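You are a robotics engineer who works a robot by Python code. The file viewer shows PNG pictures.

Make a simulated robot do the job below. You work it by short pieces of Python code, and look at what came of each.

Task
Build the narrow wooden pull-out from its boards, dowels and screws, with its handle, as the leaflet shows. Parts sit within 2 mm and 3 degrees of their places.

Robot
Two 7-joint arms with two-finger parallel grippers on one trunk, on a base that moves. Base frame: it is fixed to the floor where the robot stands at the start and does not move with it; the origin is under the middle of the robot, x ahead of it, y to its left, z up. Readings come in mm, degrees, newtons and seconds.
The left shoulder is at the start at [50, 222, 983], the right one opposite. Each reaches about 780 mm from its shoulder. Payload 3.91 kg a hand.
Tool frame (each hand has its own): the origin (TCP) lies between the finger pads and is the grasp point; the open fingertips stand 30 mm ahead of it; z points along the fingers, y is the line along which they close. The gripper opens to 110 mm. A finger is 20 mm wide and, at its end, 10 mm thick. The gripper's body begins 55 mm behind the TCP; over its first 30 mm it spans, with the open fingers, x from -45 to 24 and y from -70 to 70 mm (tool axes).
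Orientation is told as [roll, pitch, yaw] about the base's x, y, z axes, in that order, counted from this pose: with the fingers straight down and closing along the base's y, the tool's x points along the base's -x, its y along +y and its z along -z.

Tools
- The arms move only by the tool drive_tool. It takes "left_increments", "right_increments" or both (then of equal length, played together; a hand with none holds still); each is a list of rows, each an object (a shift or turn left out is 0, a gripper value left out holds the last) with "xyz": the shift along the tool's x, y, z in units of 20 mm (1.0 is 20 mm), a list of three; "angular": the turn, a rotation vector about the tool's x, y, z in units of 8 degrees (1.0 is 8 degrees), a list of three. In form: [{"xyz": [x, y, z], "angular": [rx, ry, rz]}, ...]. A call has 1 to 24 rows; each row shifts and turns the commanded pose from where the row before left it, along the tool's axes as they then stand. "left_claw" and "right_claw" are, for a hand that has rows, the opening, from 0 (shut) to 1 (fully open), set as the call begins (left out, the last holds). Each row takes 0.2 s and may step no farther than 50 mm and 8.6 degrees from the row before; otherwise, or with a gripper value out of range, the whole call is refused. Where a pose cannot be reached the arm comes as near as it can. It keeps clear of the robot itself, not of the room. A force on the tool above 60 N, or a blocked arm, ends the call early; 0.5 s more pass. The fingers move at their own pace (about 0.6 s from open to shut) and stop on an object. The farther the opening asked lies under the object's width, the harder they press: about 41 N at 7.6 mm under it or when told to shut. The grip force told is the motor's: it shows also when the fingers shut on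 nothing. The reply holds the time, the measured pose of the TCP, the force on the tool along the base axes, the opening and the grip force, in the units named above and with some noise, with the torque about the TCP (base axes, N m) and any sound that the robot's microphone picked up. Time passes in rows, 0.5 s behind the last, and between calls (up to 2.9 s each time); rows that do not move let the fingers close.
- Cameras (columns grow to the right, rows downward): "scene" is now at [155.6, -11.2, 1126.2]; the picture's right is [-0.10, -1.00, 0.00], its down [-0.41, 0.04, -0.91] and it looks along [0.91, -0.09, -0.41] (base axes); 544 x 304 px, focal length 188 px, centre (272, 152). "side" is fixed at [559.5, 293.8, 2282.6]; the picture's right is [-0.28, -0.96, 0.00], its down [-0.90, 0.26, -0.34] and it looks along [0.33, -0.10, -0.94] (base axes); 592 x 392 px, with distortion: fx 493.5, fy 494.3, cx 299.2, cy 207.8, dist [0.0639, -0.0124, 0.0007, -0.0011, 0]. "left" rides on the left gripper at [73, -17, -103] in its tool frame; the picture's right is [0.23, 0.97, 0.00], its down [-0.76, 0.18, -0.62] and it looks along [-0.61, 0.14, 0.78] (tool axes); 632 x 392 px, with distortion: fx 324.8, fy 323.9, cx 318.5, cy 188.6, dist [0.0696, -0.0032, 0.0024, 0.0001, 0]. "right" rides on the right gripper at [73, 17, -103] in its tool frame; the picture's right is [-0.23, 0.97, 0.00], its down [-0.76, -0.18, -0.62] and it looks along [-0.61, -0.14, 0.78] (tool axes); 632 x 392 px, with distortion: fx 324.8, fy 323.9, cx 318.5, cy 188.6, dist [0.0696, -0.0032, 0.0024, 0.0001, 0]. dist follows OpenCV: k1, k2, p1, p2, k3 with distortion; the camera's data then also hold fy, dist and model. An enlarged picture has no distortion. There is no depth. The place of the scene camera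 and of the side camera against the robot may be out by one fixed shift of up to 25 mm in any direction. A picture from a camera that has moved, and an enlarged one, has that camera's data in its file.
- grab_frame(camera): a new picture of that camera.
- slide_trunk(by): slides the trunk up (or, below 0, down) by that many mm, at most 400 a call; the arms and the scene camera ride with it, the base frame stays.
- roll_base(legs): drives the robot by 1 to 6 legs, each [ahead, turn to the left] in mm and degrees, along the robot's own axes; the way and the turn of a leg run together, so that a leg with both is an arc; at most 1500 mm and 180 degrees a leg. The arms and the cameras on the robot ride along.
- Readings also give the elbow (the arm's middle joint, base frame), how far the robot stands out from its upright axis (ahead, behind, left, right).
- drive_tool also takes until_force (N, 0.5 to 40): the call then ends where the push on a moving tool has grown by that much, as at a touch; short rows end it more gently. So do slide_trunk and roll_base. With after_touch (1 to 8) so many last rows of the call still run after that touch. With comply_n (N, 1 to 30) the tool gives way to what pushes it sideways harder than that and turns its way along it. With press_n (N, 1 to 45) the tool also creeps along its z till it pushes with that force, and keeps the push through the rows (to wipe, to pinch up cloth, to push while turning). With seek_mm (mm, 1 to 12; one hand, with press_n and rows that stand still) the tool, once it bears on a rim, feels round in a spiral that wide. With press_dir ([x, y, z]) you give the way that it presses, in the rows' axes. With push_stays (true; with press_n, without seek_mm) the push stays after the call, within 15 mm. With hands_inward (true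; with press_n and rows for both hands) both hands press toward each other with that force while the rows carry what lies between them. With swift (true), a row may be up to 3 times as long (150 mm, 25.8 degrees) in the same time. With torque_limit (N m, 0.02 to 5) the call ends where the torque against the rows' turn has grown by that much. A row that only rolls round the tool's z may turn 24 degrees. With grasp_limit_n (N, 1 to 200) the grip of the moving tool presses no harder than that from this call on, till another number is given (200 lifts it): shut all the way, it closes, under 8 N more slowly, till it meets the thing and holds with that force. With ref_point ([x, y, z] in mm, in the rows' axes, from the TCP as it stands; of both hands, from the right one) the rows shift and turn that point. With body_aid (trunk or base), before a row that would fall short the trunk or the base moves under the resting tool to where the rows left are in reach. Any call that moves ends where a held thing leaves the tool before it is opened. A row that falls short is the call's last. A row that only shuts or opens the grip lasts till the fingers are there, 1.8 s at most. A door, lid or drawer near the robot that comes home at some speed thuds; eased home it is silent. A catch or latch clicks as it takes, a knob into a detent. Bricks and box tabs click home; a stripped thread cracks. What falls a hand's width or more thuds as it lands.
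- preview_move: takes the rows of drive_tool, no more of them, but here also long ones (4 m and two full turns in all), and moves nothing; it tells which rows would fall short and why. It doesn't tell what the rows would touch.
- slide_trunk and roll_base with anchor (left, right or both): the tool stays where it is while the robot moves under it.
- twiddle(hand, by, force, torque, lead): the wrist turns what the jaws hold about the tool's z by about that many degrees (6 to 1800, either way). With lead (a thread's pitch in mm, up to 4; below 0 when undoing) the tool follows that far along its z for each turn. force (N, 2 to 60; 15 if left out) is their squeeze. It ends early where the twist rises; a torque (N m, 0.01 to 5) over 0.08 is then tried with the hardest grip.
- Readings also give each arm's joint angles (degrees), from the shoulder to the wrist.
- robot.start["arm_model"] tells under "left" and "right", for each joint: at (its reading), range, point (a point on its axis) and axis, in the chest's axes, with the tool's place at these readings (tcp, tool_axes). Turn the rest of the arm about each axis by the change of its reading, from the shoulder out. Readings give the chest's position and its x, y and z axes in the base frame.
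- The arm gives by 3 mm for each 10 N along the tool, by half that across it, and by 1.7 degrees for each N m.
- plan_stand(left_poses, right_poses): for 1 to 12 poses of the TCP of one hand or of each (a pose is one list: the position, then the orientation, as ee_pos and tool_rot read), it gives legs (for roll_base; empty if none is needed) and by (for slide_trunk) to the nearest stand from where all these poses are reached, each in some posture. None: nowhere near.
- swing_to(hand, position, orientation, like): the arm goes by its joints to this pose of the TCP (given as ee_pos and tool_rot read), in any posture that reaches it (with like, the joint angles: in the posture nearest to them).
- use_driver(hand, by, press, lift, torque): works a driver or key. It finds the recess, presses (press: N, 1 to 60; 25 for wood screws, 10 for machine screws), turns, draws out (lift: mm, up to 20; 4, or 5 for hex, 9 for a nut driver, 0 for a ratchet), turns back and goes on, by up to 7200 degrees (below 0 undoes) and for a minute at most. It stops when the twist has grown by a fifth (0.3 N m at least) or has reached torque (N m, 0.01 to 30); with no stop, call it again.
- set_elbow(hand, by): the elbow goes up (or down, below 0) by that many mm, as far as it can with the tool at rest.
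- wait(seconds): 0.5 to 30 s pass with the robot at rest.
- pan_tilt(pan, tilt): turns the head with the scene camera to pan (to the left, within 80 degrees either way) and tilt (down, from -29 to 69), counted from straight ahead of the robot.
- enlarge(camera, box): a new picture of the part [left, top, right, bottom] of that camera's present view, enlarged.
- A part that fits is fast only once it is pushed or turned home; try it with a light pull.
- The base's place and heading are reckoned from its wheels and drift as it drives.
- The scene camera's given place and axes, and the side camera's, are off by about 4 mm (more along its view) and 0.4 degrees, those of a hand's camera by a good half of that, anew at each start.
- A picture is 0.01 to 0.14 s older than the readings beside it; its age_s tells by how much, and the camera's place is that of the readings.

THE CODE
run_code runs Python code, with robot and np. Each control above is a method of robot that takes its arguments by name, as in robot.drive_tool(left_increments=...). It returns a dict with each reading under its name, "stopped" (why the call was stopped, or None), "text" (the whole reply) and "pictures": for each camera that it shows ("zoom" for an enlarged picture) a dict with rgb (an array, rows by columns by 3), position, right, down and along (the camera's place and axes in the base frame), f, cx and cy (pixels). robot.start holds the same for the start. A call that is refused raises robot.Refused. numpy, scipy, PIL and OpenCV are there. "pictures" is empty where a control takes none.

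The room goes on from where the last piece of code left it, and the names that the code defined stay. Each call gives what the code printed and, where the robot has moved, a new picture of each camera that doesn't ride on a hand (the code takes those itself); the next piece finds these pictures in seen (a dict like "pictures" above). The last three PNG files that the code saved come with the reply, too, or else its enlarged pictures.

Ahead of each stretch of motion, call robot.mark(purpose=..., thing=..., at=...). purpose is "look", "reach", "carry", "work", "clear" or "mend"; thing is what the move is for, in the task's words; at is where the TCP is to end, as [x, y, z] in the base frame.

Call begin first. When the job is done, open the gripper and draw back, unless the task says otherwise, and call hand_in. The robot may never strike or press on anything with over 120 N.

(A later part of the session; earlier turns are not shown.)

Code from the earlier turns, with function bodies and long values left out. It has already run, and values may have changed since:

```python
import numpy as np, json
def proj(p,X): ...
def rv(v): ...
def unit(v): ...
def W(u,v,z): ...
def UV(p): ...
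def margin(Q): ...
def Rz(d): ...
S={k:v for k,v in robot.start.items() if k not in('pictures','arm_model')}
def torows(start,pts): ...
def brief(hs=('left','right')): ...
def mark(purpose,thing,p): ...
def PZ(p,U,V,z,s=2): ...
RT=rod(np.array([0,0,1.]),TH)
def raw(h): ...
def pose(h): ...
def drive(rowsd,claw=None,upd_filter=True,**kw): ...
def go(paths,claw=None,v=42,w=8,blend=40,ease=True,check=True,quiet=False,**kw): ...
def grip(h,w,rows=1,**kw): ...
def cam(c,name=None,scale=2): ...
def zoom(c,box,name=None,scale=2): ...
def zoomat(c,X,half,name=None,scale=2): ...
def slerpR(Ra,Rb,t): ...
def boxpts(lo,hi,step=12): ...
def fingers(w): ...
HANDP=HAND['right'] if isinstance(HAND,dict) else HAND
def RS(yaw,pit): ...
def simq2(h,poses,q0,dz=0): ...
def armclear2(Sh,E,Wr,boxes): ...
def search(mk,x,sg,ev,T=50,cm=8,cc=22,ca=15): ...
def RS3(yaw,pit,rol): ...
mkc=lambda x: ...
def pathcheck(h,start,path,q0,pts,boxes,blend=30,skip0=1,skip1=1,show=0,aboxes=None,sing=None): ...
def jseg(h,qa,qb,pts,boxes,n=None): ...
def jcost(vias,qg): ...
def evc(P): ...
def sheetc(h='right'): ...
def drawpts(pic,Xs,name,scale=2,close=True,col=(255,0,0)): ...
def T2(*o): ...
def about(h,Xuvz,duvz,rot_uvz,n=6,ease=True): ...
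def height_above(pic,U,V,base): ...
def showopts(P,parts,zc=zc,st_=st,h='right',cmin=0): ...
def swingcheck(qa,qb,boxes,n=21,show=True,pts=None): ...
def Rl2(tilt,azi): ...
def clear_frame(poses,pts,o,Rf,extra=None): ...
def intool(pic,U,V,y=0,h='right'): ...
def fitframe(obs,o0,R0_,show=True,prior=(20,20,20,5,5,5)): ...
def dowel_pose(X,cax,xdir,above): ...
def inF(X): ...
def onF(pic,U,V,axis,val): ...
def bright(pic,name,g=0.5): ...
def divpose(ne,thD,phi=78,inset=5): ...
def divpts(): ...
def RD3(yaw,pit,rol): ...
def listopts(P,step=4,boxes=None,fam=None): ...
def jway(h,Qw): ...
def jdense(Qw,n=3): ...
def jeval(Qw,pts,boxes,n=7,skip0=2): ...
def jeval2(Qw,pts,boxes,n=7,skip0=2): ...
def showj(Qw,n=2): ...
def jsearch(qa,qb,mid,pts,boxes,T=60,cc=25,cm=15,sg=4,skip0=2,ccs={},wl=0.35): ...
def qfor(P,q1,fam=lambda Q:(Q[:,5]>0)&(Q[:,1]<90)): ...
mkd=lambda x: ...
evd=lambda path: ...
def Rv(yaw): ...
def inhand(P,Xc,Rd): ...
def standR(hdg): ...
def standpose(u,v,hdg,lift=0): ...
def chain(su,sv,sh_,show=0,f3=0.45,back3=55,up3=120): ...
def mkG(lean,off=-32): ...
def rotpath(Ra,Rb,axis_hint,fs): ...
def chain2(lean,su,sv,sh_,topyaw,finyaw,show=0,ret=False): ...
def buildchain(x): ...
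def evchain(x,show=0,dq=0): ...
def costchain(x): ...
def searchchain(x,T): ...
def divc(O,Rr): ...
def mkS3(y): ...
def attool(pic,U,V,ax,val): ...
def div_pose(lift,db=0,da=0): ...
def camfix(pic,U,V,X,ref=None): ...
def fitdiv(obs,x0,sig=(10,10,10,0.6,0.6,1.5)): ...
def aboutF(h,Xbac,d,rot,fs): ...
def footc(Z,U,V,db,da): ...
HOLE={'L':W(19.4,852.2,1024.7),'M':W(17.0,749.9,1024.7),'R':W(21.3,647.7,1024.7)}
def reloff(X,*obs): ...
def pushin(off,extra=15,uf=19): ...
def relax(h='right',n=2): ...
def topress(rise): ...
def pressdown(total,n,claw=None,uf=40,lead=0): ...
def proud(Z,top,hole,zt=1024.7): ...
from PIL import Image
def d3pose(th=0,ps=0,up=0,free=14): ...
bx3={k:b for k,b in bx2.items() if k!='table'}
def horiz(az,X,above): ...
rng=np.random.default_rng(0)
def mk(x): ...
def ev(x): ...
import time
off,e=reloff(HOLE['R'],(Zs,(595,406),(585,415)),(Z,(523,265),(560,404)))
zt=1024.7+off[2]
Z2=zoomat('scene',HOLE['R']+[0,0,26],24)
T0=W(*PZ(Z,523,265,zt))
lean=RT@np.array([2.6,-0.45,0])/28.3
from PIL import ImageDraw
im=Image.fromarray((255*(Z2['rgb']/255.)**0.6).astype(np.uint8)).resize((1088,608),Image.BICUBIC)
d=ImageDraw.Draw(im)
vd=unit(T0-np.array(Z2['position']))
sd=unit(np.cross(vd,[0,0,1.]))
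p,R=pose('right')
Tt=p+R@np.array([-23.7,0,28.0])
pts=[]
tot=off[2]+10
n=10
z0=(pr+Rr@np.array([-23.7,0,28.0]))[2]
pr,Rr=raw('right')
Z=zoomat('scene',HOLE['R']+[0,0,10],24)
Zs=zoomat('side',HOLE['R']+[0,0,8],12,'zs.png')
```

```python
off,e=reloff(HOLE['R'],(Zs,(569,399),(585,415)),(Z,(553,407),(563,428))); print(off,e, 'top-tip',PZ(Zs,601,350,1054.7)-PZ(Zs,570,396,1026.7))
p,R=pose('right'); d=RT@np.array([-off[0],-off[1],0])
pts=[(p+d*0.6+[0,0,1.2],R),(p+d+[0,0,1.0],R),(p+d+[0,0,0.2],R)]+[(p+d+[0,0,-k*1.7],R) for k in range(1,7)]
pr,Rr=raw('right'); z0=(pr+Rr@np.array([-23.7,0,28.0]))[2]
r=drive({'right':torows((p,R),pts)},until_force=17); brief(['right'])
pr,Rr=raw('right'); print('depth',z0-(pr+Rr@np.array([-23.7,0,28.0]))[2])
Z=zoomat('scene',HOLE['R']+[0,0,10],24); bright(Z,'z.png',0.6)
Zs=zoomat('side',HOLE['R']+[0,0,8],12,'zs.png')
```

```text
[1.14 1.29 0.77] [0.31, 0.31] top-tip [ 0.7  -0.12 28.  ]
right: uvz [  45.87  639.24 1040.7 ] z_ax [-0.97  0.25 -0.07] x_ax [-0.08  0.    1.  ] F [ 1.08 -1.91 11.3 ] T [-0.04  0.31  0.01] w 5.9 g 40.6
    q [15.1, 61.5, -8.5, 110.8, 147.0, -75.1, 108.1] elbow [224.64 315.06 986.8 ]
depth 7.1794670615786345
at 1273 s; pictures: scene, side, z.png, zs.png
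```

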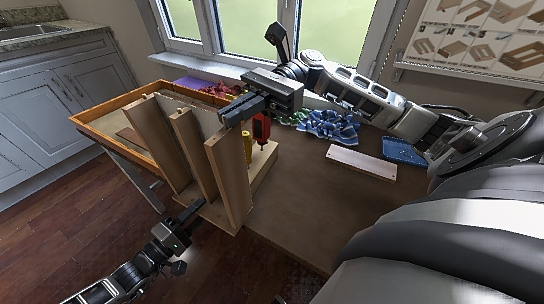

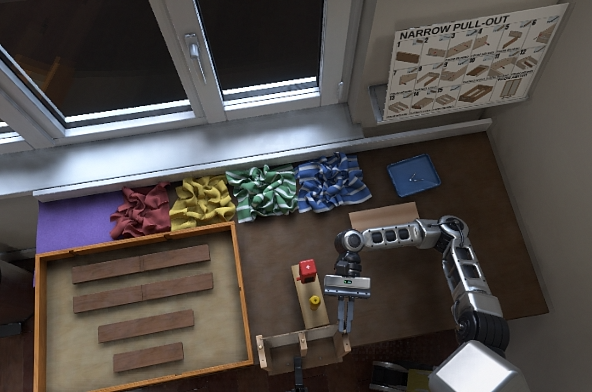

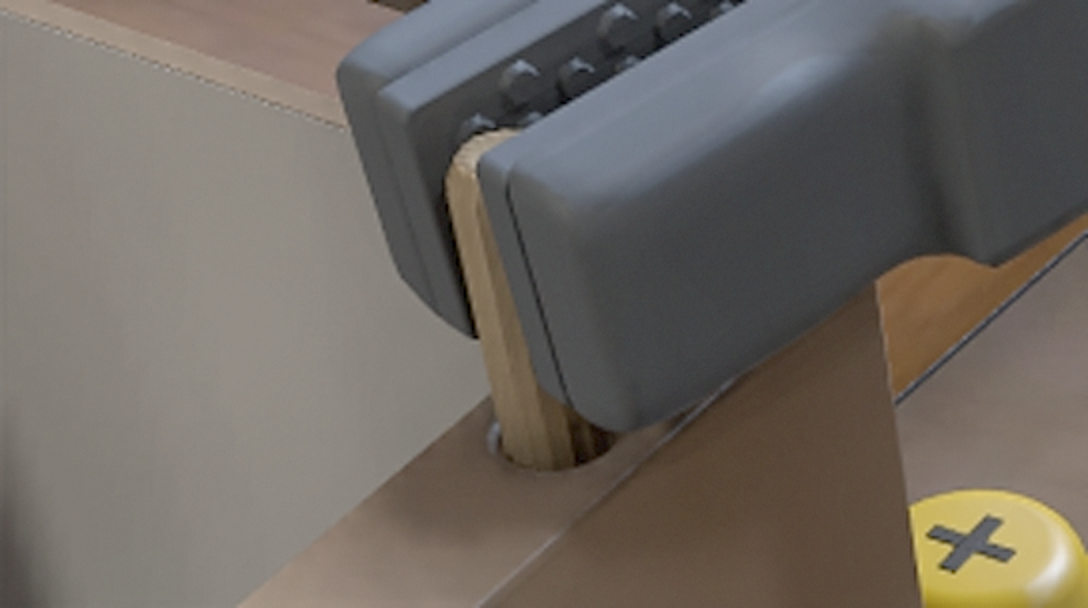

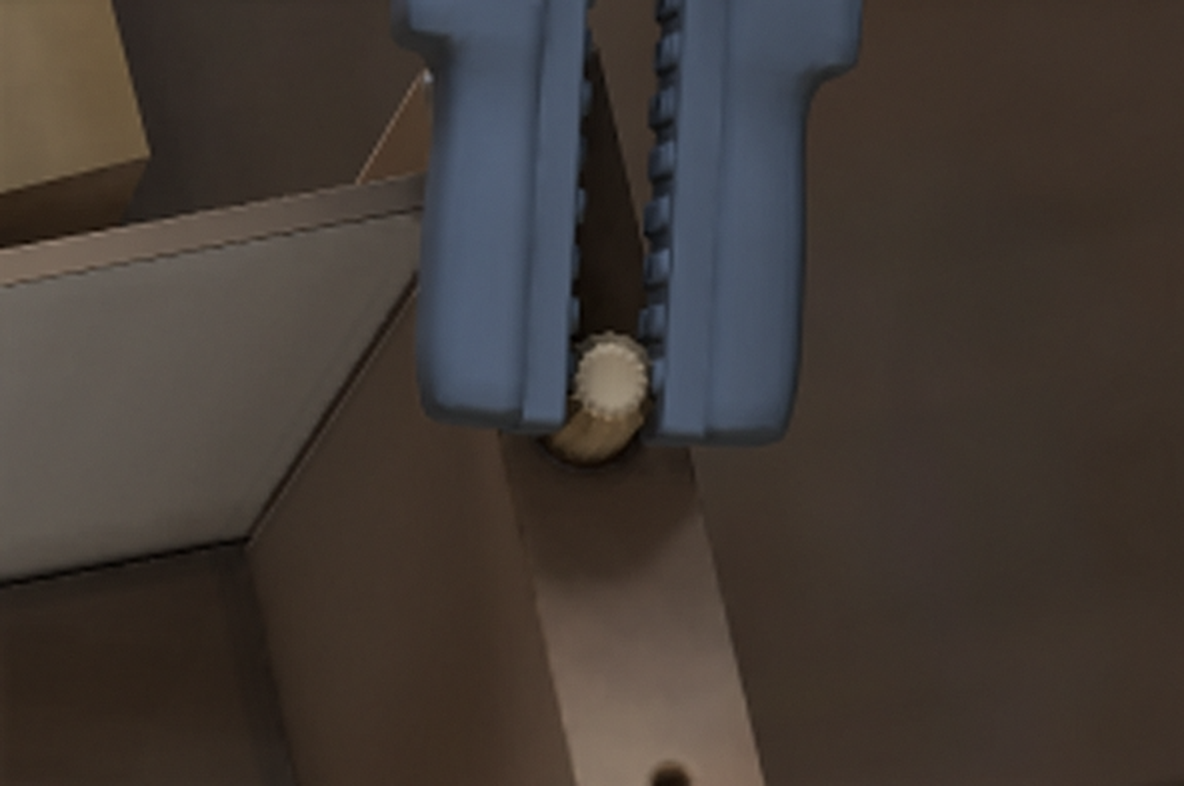

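```python
relax(); print('F',S['right_ft_force'])
p,R=pose('right'); Xd=p+R@np.array([6.2,0,25.6]); print('dowel top',UV(Xd))
R2=rv(R[:,1]*1.0)@R
sg=1 if R2[2,2]<R[2,2] else -1
R2=rv(R[:,1]*sg*3.5)@R
p2=Xd+[0,0,4.5]-R2@np.array([-10,0,19.])
pts=[(p+[0,0,6],R),(p+(p2-p)*0.7,slerpR(R,R2,0.6)),(p2,R2)]
r=drive({'right':[{}]+torows((p,R),pts)},{'right':13}); brief(['right'])
Z=zoomat('scene',HOLE['R']+[0,0,22],30); bright(Z,'z.png',0.6)
Zs=zoomat('side',HOLE['R']+[0,0,20],12,'zs.png')
```

```text
F [0.0, 0.8, 2.8]
dowel top [  20.25  645.81 1047.89]
right: uvz [  36.58  641.79 1063.84] z_ax [-0.96  0.25 -0.15] x_ax [-0.15  0.03  0.99] F [-0.03  0.3   0.2 ] T [ 0.02 -0.01 -0.02] w 12.9 g 0.0
    q [21.3, 63.5, -10.7, 113.2, 145.1, -73.9, 114.2] elbow [229.81 324.56 997.  ]
at 1278 s; pictures: scene, side, z.png, zs.png
```

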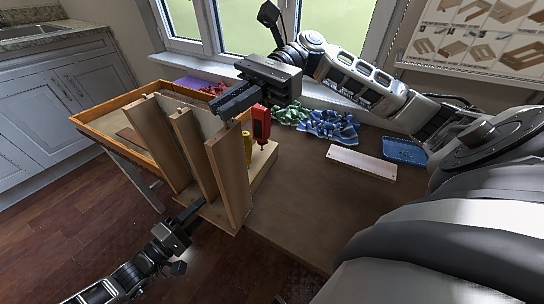

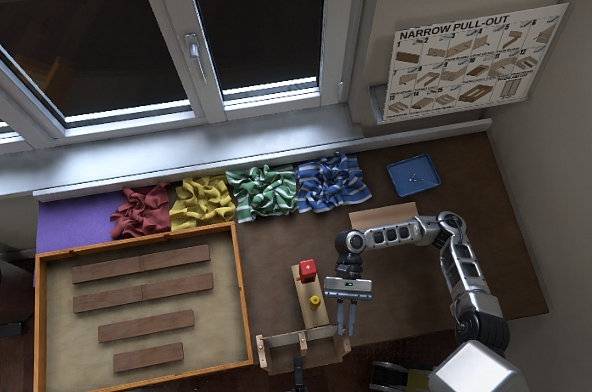

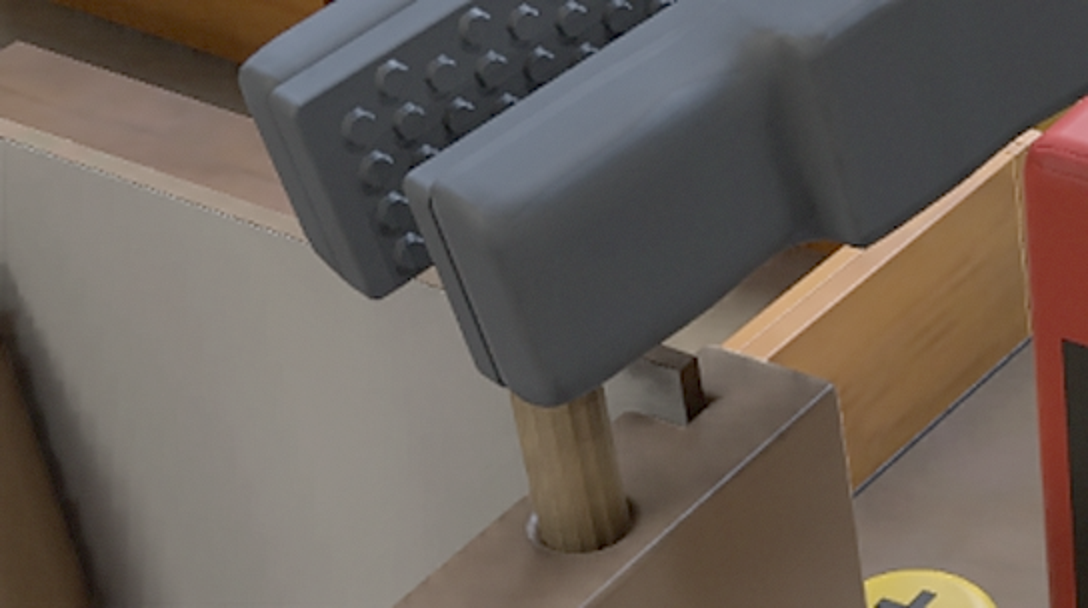

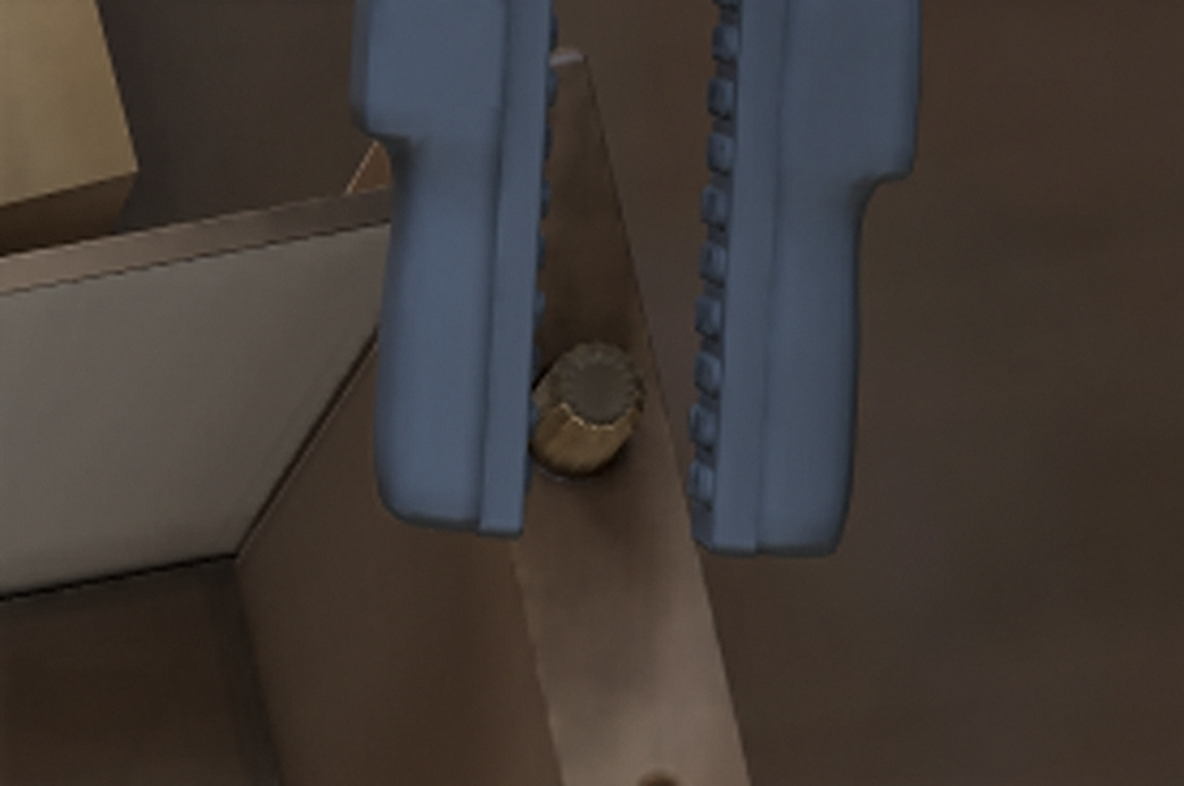

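```python
grip('right',0)
def pressside(total,n,uf=40):
    p,R=pose('right'); r=drive({'right':torows((p,R),[(p+[0,0,-total*k/n],R) for k in range(1,n+1)])},**({'until_force':uf} if uf else {}))
    pr,Rr=raw('right'); print('F',(RT.T@np.array(S['right_ft_force'])).round(1),'T',(RT.T@np.array(S['right_ft_torque'])).round(2),'contact',UV(pr+Rr@np.array([-10,0,17.])).round(1),'q',S['right_joint angles'],'left F',(RT.T@np.array(S['left_ft_force'])).round(1)); return r
r=pressside(25,10)
Z=zoomat('scene',HOLE['R']+[0,0,12],30); bright(Z,'z.png',0.6)
```

```text
right width 0.3 grip 30.2 F [-0.22  0.18 -0.2 ] T [-0.02 -0.01 -0.04]
F [-1.4 -3.2 30.9] T [0.16 0.58 0.04] contact [  22.7  645.  1039.4] q [18.2, 62.3, -10.1, 112.4, 145.4, -73.9, 110.5] left F [ 2.3  2.8 -2. ]
at 1283 s; pictures: scene, side, z.png
```

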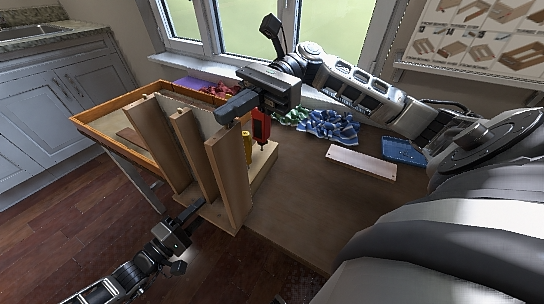

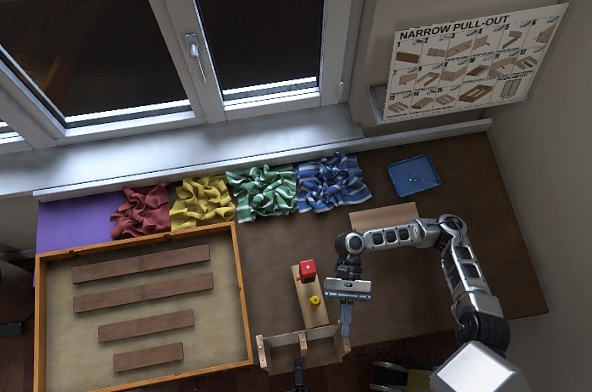

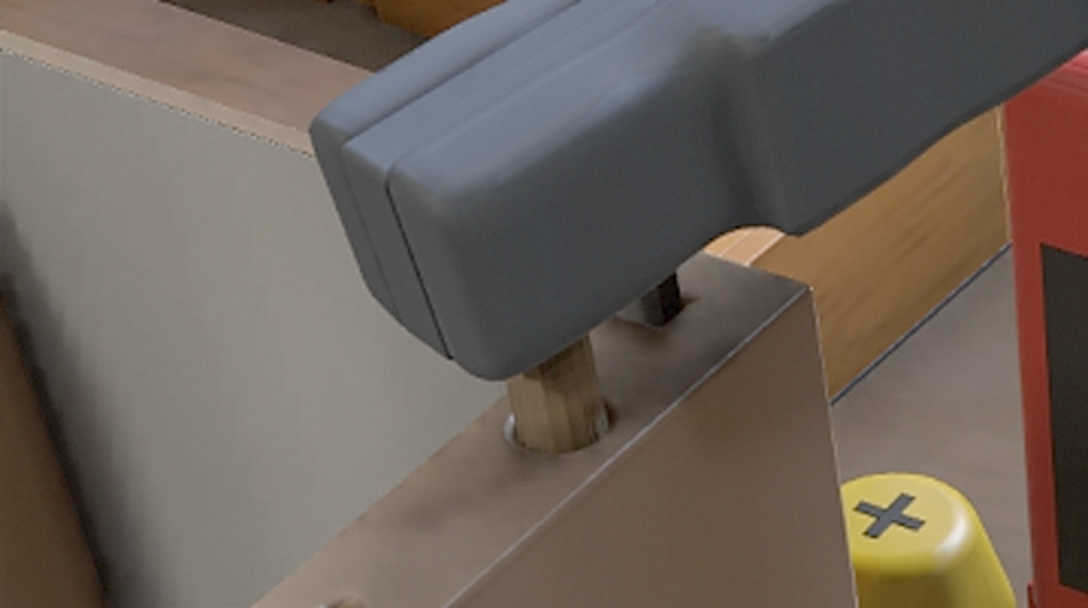

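```python
r=pressside(12,7,uf=None)
if not r['stopped'] and S['right_ft_force'][2]<50:
    r=pressside(min(4,(53-S['right_ft_force'][2])*0.45),3,uf=None)
Z=zoomat('scene',HOLE['R']+[0,0,8],30); bright(Z,'z.png',0.6)
```

```text
F [ 1.  -4.5 45.5] T [0.24 0.88 0.05] contact [  22.8  645.2 1032.5] q [17.0, 61.5, -10.1, 111.9, 145.4, -74.0, 108.8] left F [ 2.5  4.4 -3.9]
F [ 1.3 -3.2 52.1] T [0.29 1.   0.12] contact [  22.9  645.3 1033. ] q [16.5, 61.4, -9.9, 111.8, 145.6, -74.1, 108.2] left F [ 4.3  2.7 -4.3]
at 1287 s; pictures: scene, side, z.png
```

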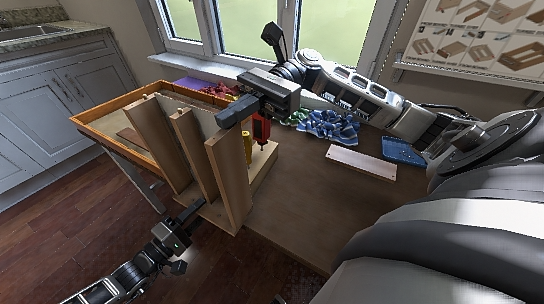

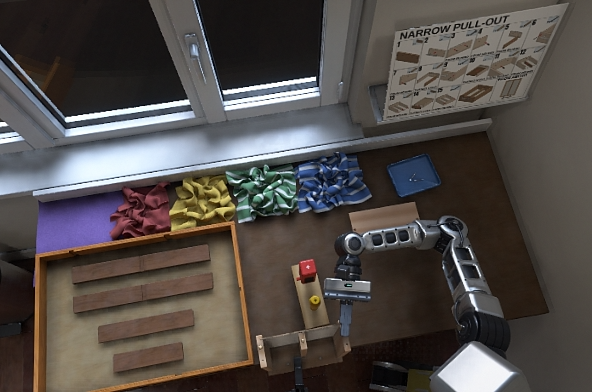

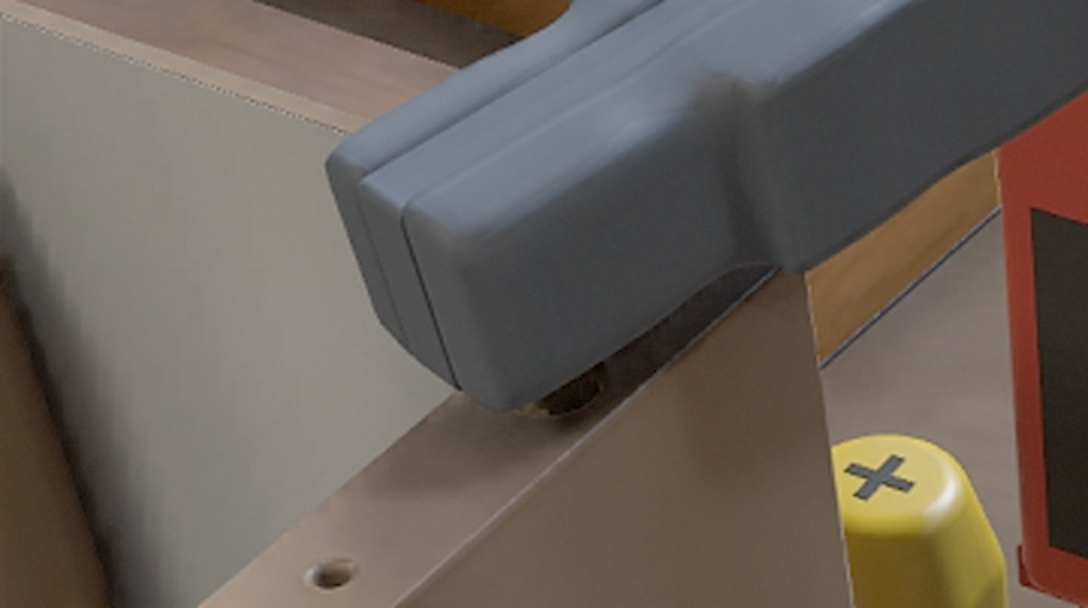

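```python
Zl=zoom('side',[385,70,480,125]); bright(Zl,'zl.png',0.8)
p,R=pose('right'); p0,R0r=raw('right')
CB=np.array([371.3,416.5,0]); RB=Rv(90.6)
G=(W(CB[0],CB[1],762.5),RB); Gh=(G[0]+[0,0,45],RB)
ptsO=np.r_[HANDP,fingers(95)]
bx4=dict(bx3); bx4.pop('back'); bx4.pop('table')
for m1,f1,m2,f2 in ((W(130,610,1075),0.15,W(330,470,920),0.8),(W(130,610,1075),0.1,W(350,480,930),0.6),(W(150,600,1075),0.3,W(340,470,900),0.9)):
    path=[(p0+RT@np.array([8,-2,28]),R),(m1,slerpR(R,RB,f1)),(m2,slerpR(R,RB,f2)),Gh,G]
    o=pathcheck('right',(p0,R),path,S['right_joint angles'],ptsO,bx4,skip0=3); print(np.round(o[:4]),o[4][-1].round())
    PL=(W(12.5,750,1072),Rv(90.46))
    path2=[(G[0]+[0,0,60],RB),(W(360,520,950),RB),(W(170,700,1090),RB),(PL[0]+RT@np.array([12,-5,14]),PL[1]),PL]
    o2=pathcheck('right',G,path2,o[4][-1],np.r_[ptsO,boxpts([-110,-37.5,17.5],[110,37.5,32.5])],bx4,skip0=3,show=8)
```

```text
[ -1.  20. 119.  30.] [ 114.  102. -141.   87.   86.  -63.  -33.]
   [371. 416. 784.] [ 114.  105. -135.   90.   84.  -69.  -33.] E [ 212.  201. 1080.] 12
   [368. 447. 861.] [ 117.  104. -123.   94.   83.  -84.  -29.] E [ 215.  205. 1084.] 24
   [358. 515. 943.] [ 121.   92. -117.   92.   89.  -94.  -21.] E [ 239.  253. 1113.] 21
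   [309. 568. 987.] [ 123.   84. -115.   97.   94.  -97.   -9.] E [ 248.  289. 1138.] 18
   [ 241.  633. 1038.] [ 124.   70. -112.   98.  103.  -99.    5.] E [ 249.  348. 1179.] 16
   [ 186.  685. 1078.] [ 125.   57. -109.   93.  109.  -99.   13.] E [ 234.  405. 1215.] 16
   [  90.  725. 1088.] [ 124.   44. -107.   94.  114.  -96.   27.] E [ 205.  463. 1241.] 19
   [  12.  750. 1072.] [ 121.   33. -106.   94.  116.  -91.   37.] E [ 172.  510. 1250.] 24
{'red': 25, 'sL': 26, 'sR': 26, 'sh': 20, 'cloths': 31} arm 145 margin 12 n 32
[-7. 20. 66. 30.] [ 100.   99. -131.   87.   90.  -59.  -33.]
   [371. 416. 784.] [ 102.  102. -127.   90.   88.  -65.  -32.] E [ 217.  206. 1098.] 20
   [368. 447. 861.] [ 105.  102. -114.   94.   86.  -81.  -29.] E [ 217.  206. 1098.] 33
   [358. 515. 943.] [ 110.   92. -107.   92.   89.  -93.  -21.] E [ 239.  253. 1116.] 22
   [309. 568. 987.] [ 113.   84. -104.   97.   93.  -99.   -9.] E [ 248.  289. 1133.] 16
   [ 241.  633. 1038.] [ 116.   71. -101.   98.  100. -102.    6.] E [ 252.  351. 1165.] 13
   [ 186.  685. 1078.] [ 117.   58.  -99.   93.  105. -104.   14.] E [ 239.  410. 1196.] 11
   [  90.  725. 1088.] [ 117.   45.  -97.   94.  110. -100.   29.] E [ 211.  470. 1219.] 15
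   [  12.  750. 1072.] [115.  34. -97.  94. 111. -96.  39.] E [ 180.  517. 1226.] 19
{'red': 25, 'sL': 26, 'sR': 26, 'sh': 20, 'cloths': 31} arm 145 margin 11 n 32
[ -1.  20. 120.  31.] [ 111.  101. -139.   87.   87.  -62.  -33.]
   [371. 416. 784.] [ 112.  104. -134.   90.   85.  -68.  -33.] E [ 213.  202. 1084.] 13
   [368. 447. 861.] [ 114.  104. -121.   94.   84.  -83.  -29.] E [ 215.  205. 1087.] 26
   [358. 515. 943.] [ 119.   92. -115.   92.   89.  -94.  -21.] E [ 239.  253. 1114.] 21
   [309. 568. 987.] [ 121.   84. -113.   97.   94.  -98.   -9.] E [ 248.  289. 1137.] 17
   [ 241.  633. 1038.] [ 123.   70. -110.   98.  102.  -99.    5.] E [ 249.  349. 1176.] 16
   [ 186.  685. 1078.] [ 123.   57. -107.   93.  108. -100.   13.] E [ 235.  406. 1211.] 15
   [  90.  725. 1088.] [ 122.   44. -105.   94.  114.  -97.   27.] E [ 206.  464. 1237.] 18
   [  12.  750. 1072.] [ 120.   33. -104.   94.  115.  -92.   37.] E [ 174.  511. 1246.] 23
{'red': 25, 'sL': 26, 'sR': 26, 'sh': 20, 'cloths': 31} arm 145 margin 13 n 32
at 1289 s; pictures: zl.png
```

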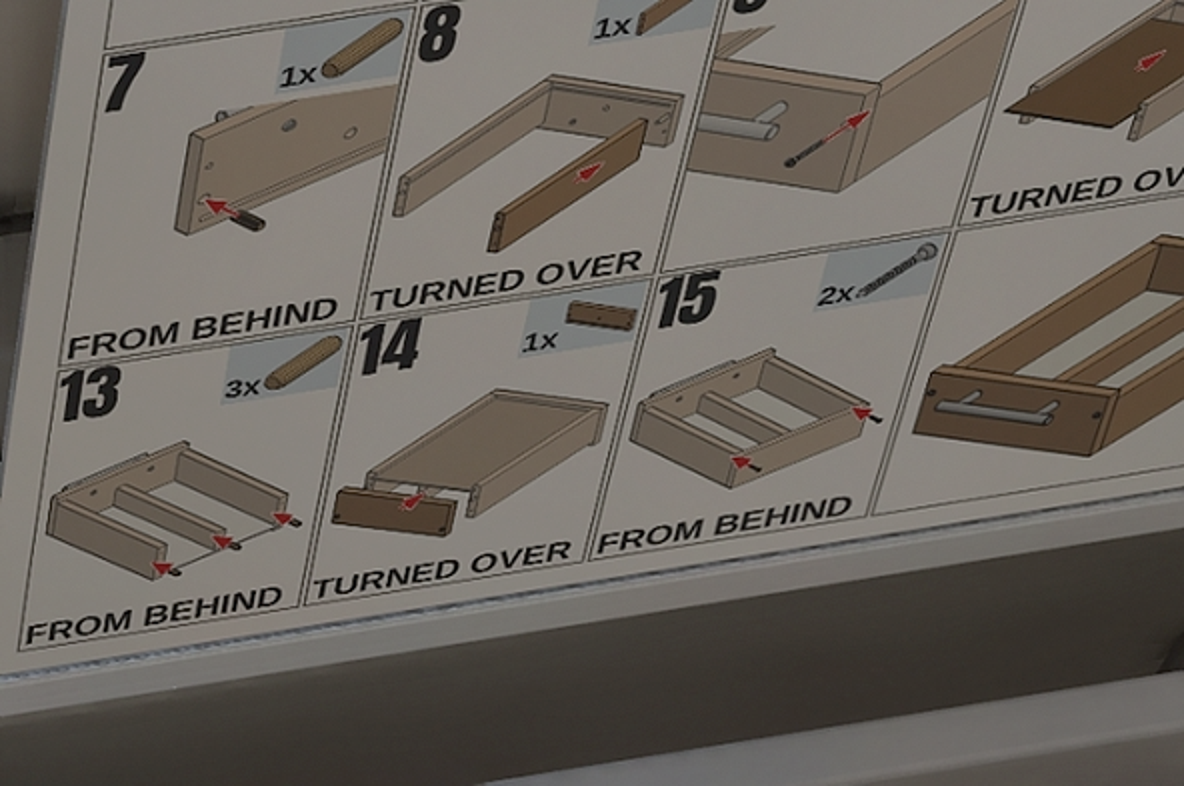

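```python
pA=p0+RT@np.array([0,0,12])
def mk(x):
    return [(W(*x[0:3]),Rz(x[4])@slerpR(R,RB,x[3])),(W(*x[5:8]),Rz(x[9])@slerpR(R,RB,x[8])),Gh]
def ev(x):
    o=pathcheck('right',(pA,R),mk(x)+[G],S['right_joint angles'],ptsO,bx4,skip0=2); m=margin(o[4]).min(); j=np.abs(np.diff(o[4],axis=0)).max()
    return min(m,o[1]-8,o[2]-15,13)-0.3*max(0,len(o[4])-30)-0.3*max(0,j-15),o
def optim(ev,lo,hi,T=30,n0=80):
    t0=time.time(); pop=[(ev(x)[0],x) for x in rng.uniform(lo,hi,size=(n0,len(lo)))]
    while time.time()-t0<T:
        pop.sort(key=lambda a:-a[0]); pop=pop[:8]
        for k in range(16):
            x=np.clip(pop[rng.integers(0,5)][1]+rng.normal(size=len(lo))*(hi-lo)*0.1,lo,hi); pop.append((ev(x)[0],x))
    pop.sort(key=lambda a:-a[0]); print([round(s,1) for s,x in pop[:3]],pop[0][1].round(2)); return pop[0][1]
xb=optim(ev,np.array([90,580,1060,0,-30,280,430,860,0.5,-30]),np.array([200,660,1110,0.6,30,400,540,980,1,30]))
o=pathcheck('right',(pA,R),mk(xb)+[G],S['right_joint angles'],ptsO,bx4,skip0=2,show=12)
```

```text
[np.float64(12.1), np.float64(12.1), np.float64(12.1)] [ 104.79  644.75 1068.74    0.36  -30.    283.81  482.41  875.57    0.9   -21.45]
   [  48.  642. 1058.] [ 23.  64. -12. 111. 143. -77. 112.] E [ 231.  322. 1005.] 21
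   [  78.  643. 1064.] [ 31.  67. -13. 108. 136. -83. 108.] E [ 239.  328. 1024.] 28
   [  97.  644. 1067.] [ 35.  68. -13. 107. 131. -87. 105.] E [ 243.  330. 1035.] 28
   [ 133.  619. 1039.] [ 32.  71. -12. 104. 127. -95.  90.] E [ 244.  316. 1046.] 20
   [ 168.  587. 1000.] [  25.   76.  -10.  102.  122. -101.   71.] E [ 244.  294. 1060.] 14
   [192. 565. 974.] [  16.   81.   -7.  102.  119. -100.   57.] E [ 243.  277. 1078.] 15
   [228. 533. 936.] [ 14.  96. -21. 103. 119. -87.  34.] E [ 238.  256. 1147.] 28
   [252. 512. 910.] [ 14. 102. -29. 104. 116. -79.  23.] E [ 233.  251. 1172.] 36
   [288. 479. 873.] [ 14. 106. -40. 104. 109. -67.   8.] E [ 227.  245. 1191.] 40
   [329. 449. 841.] [ 14. 106. -48.  99. 107. -59. -12.] E [ 226.  243. 1189.] 41
   [355. 428. 820.] [ 15. 105. -53.  95. 107. -53. -26.] E [ 227.  243. 1183.] 42
   [371. 417. 762.] [ 13.  98. -57.  87. 103. -47. -34.] E [ 236.  250. 1146.] 49
{'sR': 33, 'sh': 23, 'cloths': 20} arm 124 margin 14 n 30
at 1289 s; pictures: none, as the robot has not moved
```

```python
BKP=boxpts([-110,-37.5,17.5],[110,37.5,32.5])
def ev2(x):
    o=pathcheck('right',(pA,R),mk(x)+[G],S['right_joint angles'],ptsO,bx4,skip0=2); m=margin(o[4]).min(); j=np.abs(np.diff(o[4],axis=0)).max()
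    o2=pathcheck('right',G,path2,o[4][-1],BKP,{'sh':bx4['sh']},skip0=3); j2=np.abs(np.diff(o2[4],axis=0)).max()
    return min(m,o[1]-8,o[2]-15,o2[0],12)-0.3*max(0,len(o[4])-30)-0.3*max(0,j-15)-0.3*max(0,j2-15),o,o2
s,o,o2=ev2(xb); print(s)
o2=pathcheck('right',G,path2,o[4][-1],np.r_[ptsO,BKP],bx4,skip0=3,show=12)
```

```text
2.3393194286772143
   [371. 416. 784.] [ 13. 101. -57.  90. 105. -48. -35.] E [ 233.  246. 1162.] 46
   [369. 434. 844.] [ 16. 107. -51.  94. 107. -56. -33.] E [ 224.  240. 1191.] 40
   [365. 474. 894.] [ 16. 106. -39.  94. 105. -68. -27.] E [ 226.  244. 1188.] 41
   [362. 501. 927.] [ 15. 102. -27.  93. 101. -78. -24.] E [ 232.  250. 1174.] 37
   [337. 542. 967.] [  21.   81.   -6.   94.   83. -106.  -16.] E [ 244.  278. 1083.] 9
   [296. 581. 997.] [  52.   77.  -33.   98.   85. -111.   -6.] E [ 251.  314. 1085.] 4
   [ 255.  620. 1028.] [  78.   72.  -56.   98.   89. -113.    4.] E [ 255.  353. 1107.] 2
   [ 213.  659. 1058.] [ 101.   65.  -79.   96.   97. -110.   12.] E [ 251.  390. 1149.] 5
   [ 170.  696. 1086.] [ 112.   55.  -91.   92.  104. -107.   17.] E [ 236.  429. 1189.] 8
   [ 131.  712. 1089.] [ 112.   50.  -91.   93.  106. -105.   24.] E [ 226.  452. 1197.] 10
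   [  69.  731. 1087.] [ 112.   42.  -90.   94.  108. -103.   33.] E [ 207.  487. 1207.] 12
   [  12.  750. 1072.] [111.  34. -91.  94. 108. -99.  40.] E [ 183.  523. 1209.] 16
{'red': 25, 'sL': 26, 'sR': 26, 'sh': 20, 'cloths': 31} arm 145 margin 2 n 32
at 1289 s; pictures: none, as the robot has not moved
```

```python
path2=[(G[0]+[0,0,55],RB),(W(385,560,915),RB),(W(190,735,1085),RB),(PL[0]+RT@np.array([14,0,14]),PL[1]),PL]
def ev(x): return ev2(x)
xb=optim(ev,np.array([90,580,1060,0,-30,280,400,860,0.5,-30]),np.array([220,680,1110,0.6,30,420,560,980,1,30]),T=45)
s,o,o2=ev2(xb)
o=pathcheck('right',(pA,R),mk(xb)+[G],S['right_joint angles'],ptsO,bx4,skip0=2,show=8)
o2=pathcheck('right',G,path2,o[4][-1],np.r_[ptsO,BKP],bx4,skip0=3,show=8)
```

```text
[np.float64(7.5), np.float64(7.5), np.float64(7.5)] [ 164.93  679.06 1060.      0.21  -15.85  280.    434.97  925.95    0.78  -15.36]
   [  59.  647. 1057.] [ 24.  63. -12. 108. 144. -79. 111.] E [ 230.  327. 1000.] 20
   [ 143.  672. 1059.] [ 41.  60. -17.  88. 135. -96. 102.] E [ 235.  369. 1013.] 19
   [ 191.  623. 1029.] [  44.   68.  -25.   83.  132. -107.   79.] E [ 246.  343. 1046.] 8
   [223. 555. 992.] [  55.   84.  -50.   88.  131. -106.   50.] E [ 248.  289. 1102.] 9
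   [263. 471. 946.] [ 50. 100. -57.  97. 120. -97.  20.] E [ 227.  227. 1149.] 18
   [301. 431. 898.] [ 48. 106. -66. 100. 110. -83.  -3.] E [ 214.  207. 1168.] 32
   [347. 421. 839.] [ 46. 104. -74.  95. 101. -67. -22.] E [ 220.  215. 1158.] 43
   [371. 417. 762.] [ 42.  97. -82.  87.  99. -51. -33.] E [ 233.  237. 1131.] 50
{'sR': 25, 'sh': 37, 'cloths': 20} arm 116 margin 8 n 30
   [371. 416. 784.] [ 44.  99. -80.  90.  99. -54. -33.] E [ 229.  229. 1141.] 48
   [378. 482. 862.] [ 50.  95. -66.  89.  94. -74. -27.] E [ 235.  243. 1130.] 41
   [381. 553. 911.] [ 58.  83. -58.  81.  86. -91. -24.] E [ 250.  296. 1099.] 24
   [321. 617. 971.] [  68.   73.  -54.   87.   83. -105.  -10.] E [ 254.  345. 1091.] 10
   [ 267.  666. 1018.] [  89.   65.  -72.   87.   89. -107.    1.] E [ 252.  390. 1122.] 8
   [ 199.  726. 1076.] [ 107.   51.  -88.   81.   99. -107.   10.] E [ 231.  452. 1180.] 8
   [ 116.  742. 1085.] [ 109.   44.  -89.   87.  104. -105.   24.] E [ 213.  482. 1195.] 10
   [  12.  750. 1072.] [ 109.   34.  -88.   94.  107. -101.   41.] E [ 184.  525. 1202.] 14
{'red': 23, 'sL': 25, 'sR': 25, 'sh': 19, 'cloths': 24} arm 133 margin 8 n 33
at 1289 s; pictures: none, as the robot has not moved
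```

```python
mark('clear','dowel',pA)
go({'right':[(pA,R)]},v=16,check=False)
mark('reach','back',G[0])
go({'right':mk(xb)},claw={'right':95},v=42,w=8,blend=30)
Z=zoomat('scene',HOLE['R']+[0,0,5],20,'z.png')
H=cam('right'); bright(H,'h.png',0.7)
Zs=zoomat('side',W(371,416,745),50,'zs.png')
```

```text
right: uvz [  38.04  640.84 1056.24] z_ax [-0.96  0.25 -0.15] x_ax [-0.15  0.03  0.99] F [ 0.93 -0.32  0.8 ] T [ 0.02  0.01 -0.01] w 0.3 g 30.2
    q [19.7, 63.4, -10.3, 113.0, 144.8, -74.1, 112.6] elbow [229.01 320.07 996.7 ]
right: uvz [370.07 417.04 808.18] z_ax [ 0. -0. -1.] x_ax [ 0.01 -1.    0.  ] F [-0.79 -0.17 -0.6 ] T [ 0.    0.   -0.04] w 95.2 g 0.1
    q [24.1, 104.1, -63.2, 93.0, 104.0, -52.0, -33.5] elbow [ 231.56  234.75 1172.  ]
at 1297 s; pictures: scene, side, z.png, h.png, zs.png
```

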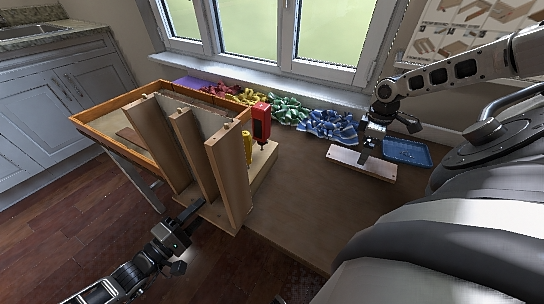

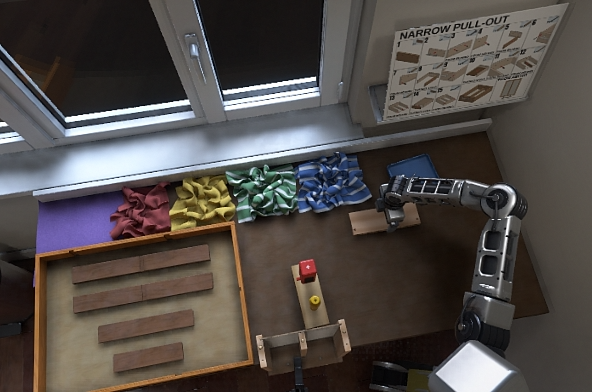

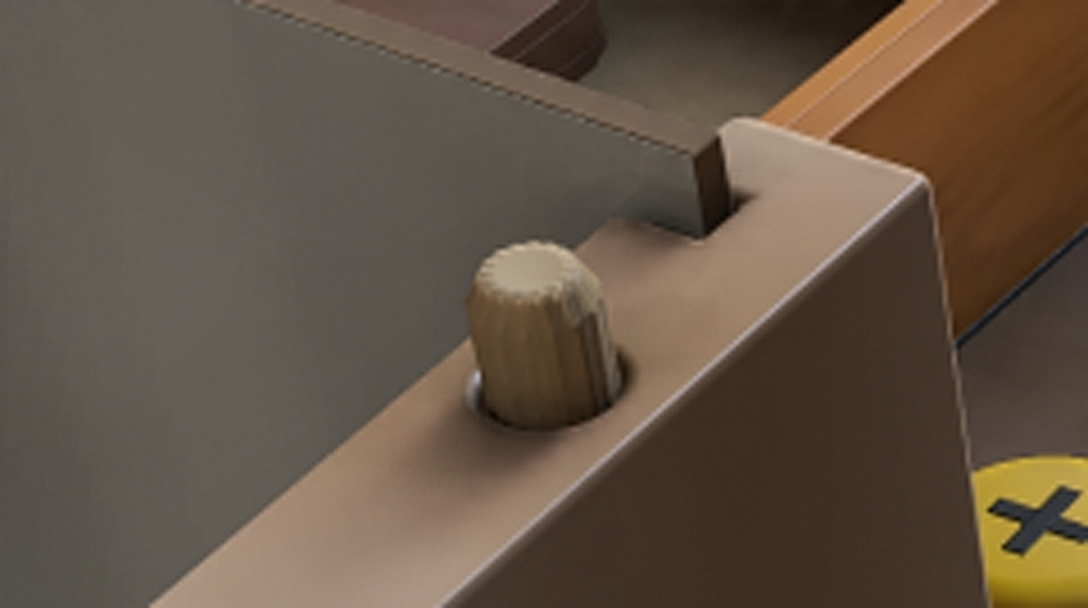

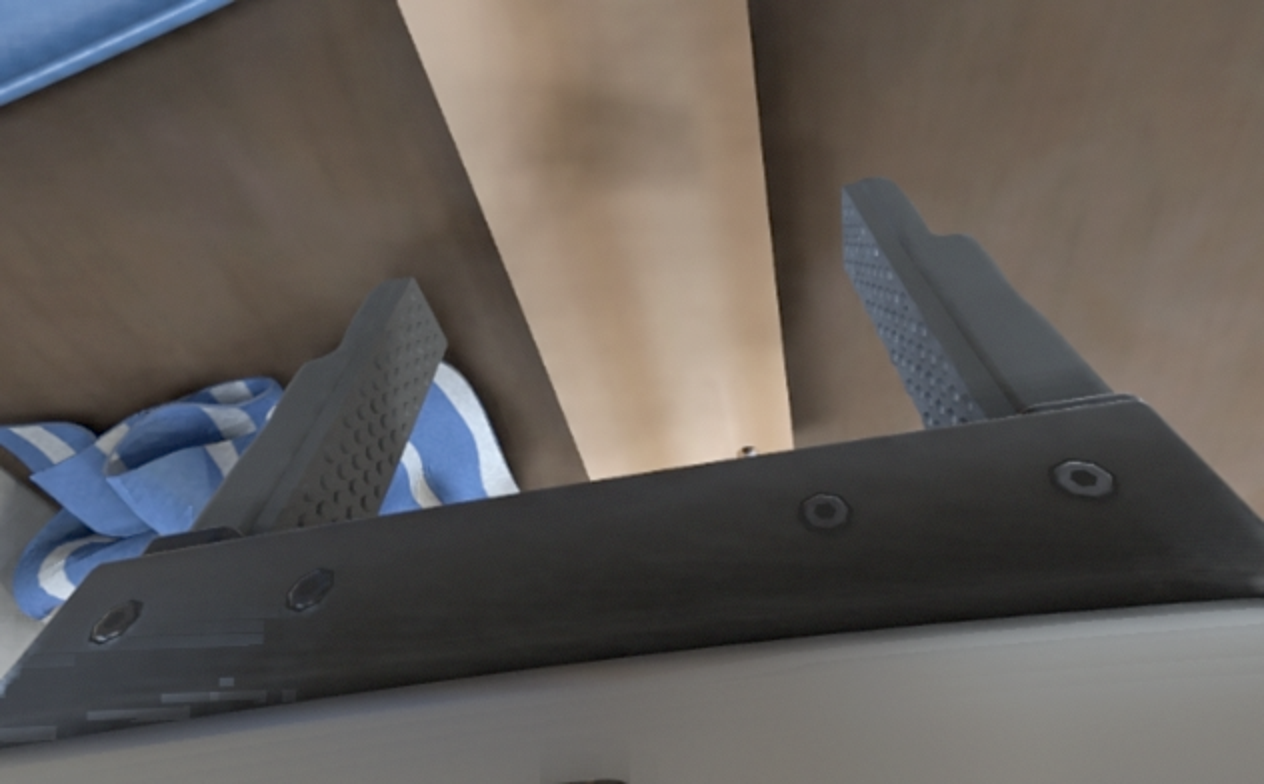

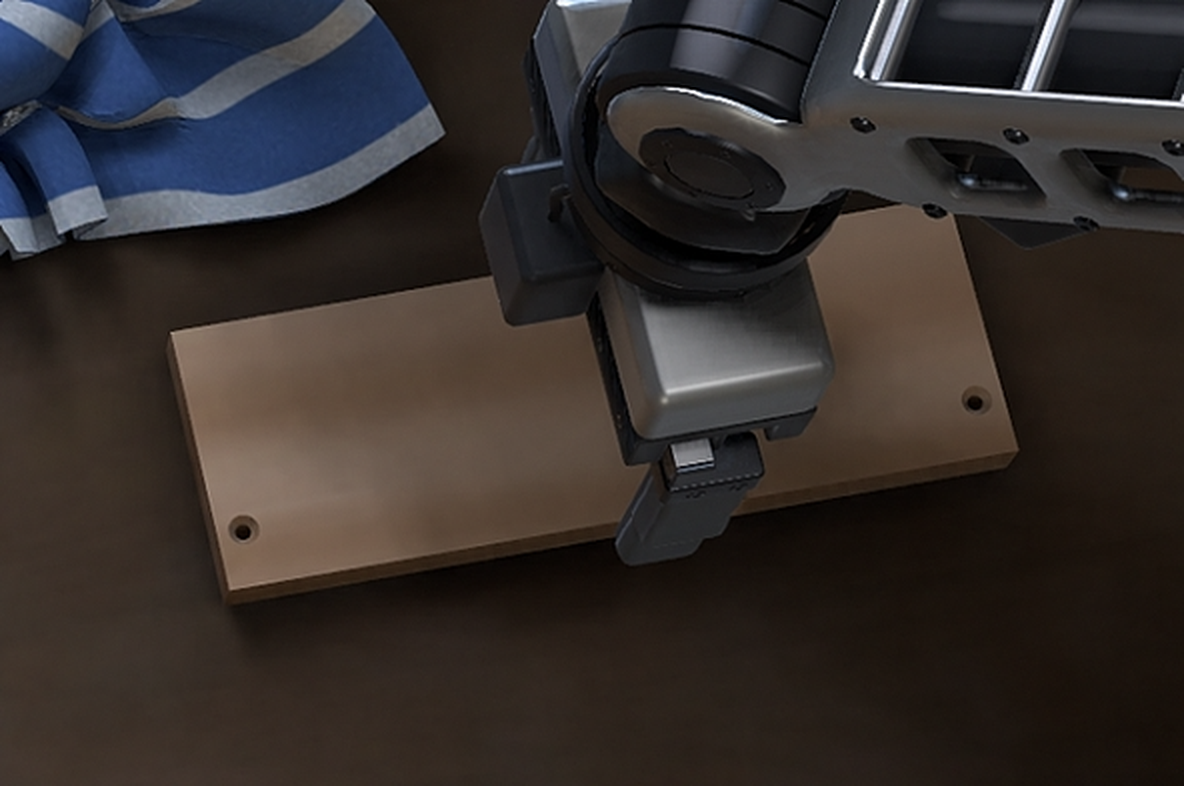

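```python
print('proud',proud(Z,(531,268),(550,385)))
for a in ((399,3),(590,478),(749,3),(793,445),(748,453)): print(a,PZ(H,*a,744.9))
for a in ((172,332),(231,590),(1018,449),(244,529),(976,400)): print(a,PZ(Zs,*a,744.9))
```

```text
proud [np.float64(8.35), np.float64(0.29)]
(399, 3) [408.71 359.96 744.9 ]
(590, 478) [407.97 516.7  744.9 ]
(749, 3) [333.62 376.2  744.9 ]
(793, 445) [333.53 515.34 744.9 ]
(748, 453) [349.4  516.04 744.9 ]
(172, 332) [407.57 525.93 744.9 ]
(231, 590) [332.69 525.26 744.9 ]
(1018, 449) [335.53 305.67 744.9 ]
(244, 529) [348.95 518.22 744.9 ]
(976, 400) [351.13 313.44 744.9 ]
at 1297 s; pictures: none, as the robot has not moved
```

```python
RB=Rv(90.4); G=(W(371.1,415.5,763.0),RB)
go({'right':[(G[0]+[0,0,22],RB),G]},v=16,blend=8)
grip('right',0)
brief(['right'])
H=cam('right'); bright(H,'h.png',0.7)
Zs=zoomat('side',W(371,416,745),50,'zs.png')
Z=zoomat('scene',W(371,416,745),42,'z.png')
```

```text
right: uvz [372.67 415.83 762.99] z_ax [-0. -0. -1.] x_ax [ 0.01 -1.    0.  ] F [ 0.35  0.53 -0.3 ] T [-0.02  0.04  0.01] w 95.2 g 0.1
    q [22.1, 98.0, -65.3, 87.7, 102.1, -48.0, -34.2] elbow [ 236.42  248.85 1141.6 ]
right width 74.7 grip 40.9 F [-1.01  1.21 -0.7 ] T [-0.06  0.02  0.  ]
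right: uvz [372.67 415.83 762.99] z_ax [-0. -0. -1.] x_ax [ 0.01 -1.    0.  ] F [-1.01  1.21 -0.7 ] T [-0.06  0.02  0.  ] w 74.7 g 40.9
    q [22.2, 98.0, -65.5, 87.2, 103.2, -48.0, -35.3] elbow [ 234.27  248.25 1141.  ]
at 1302 s; pictures: scene, side, h.png, zs.png, z.png
```

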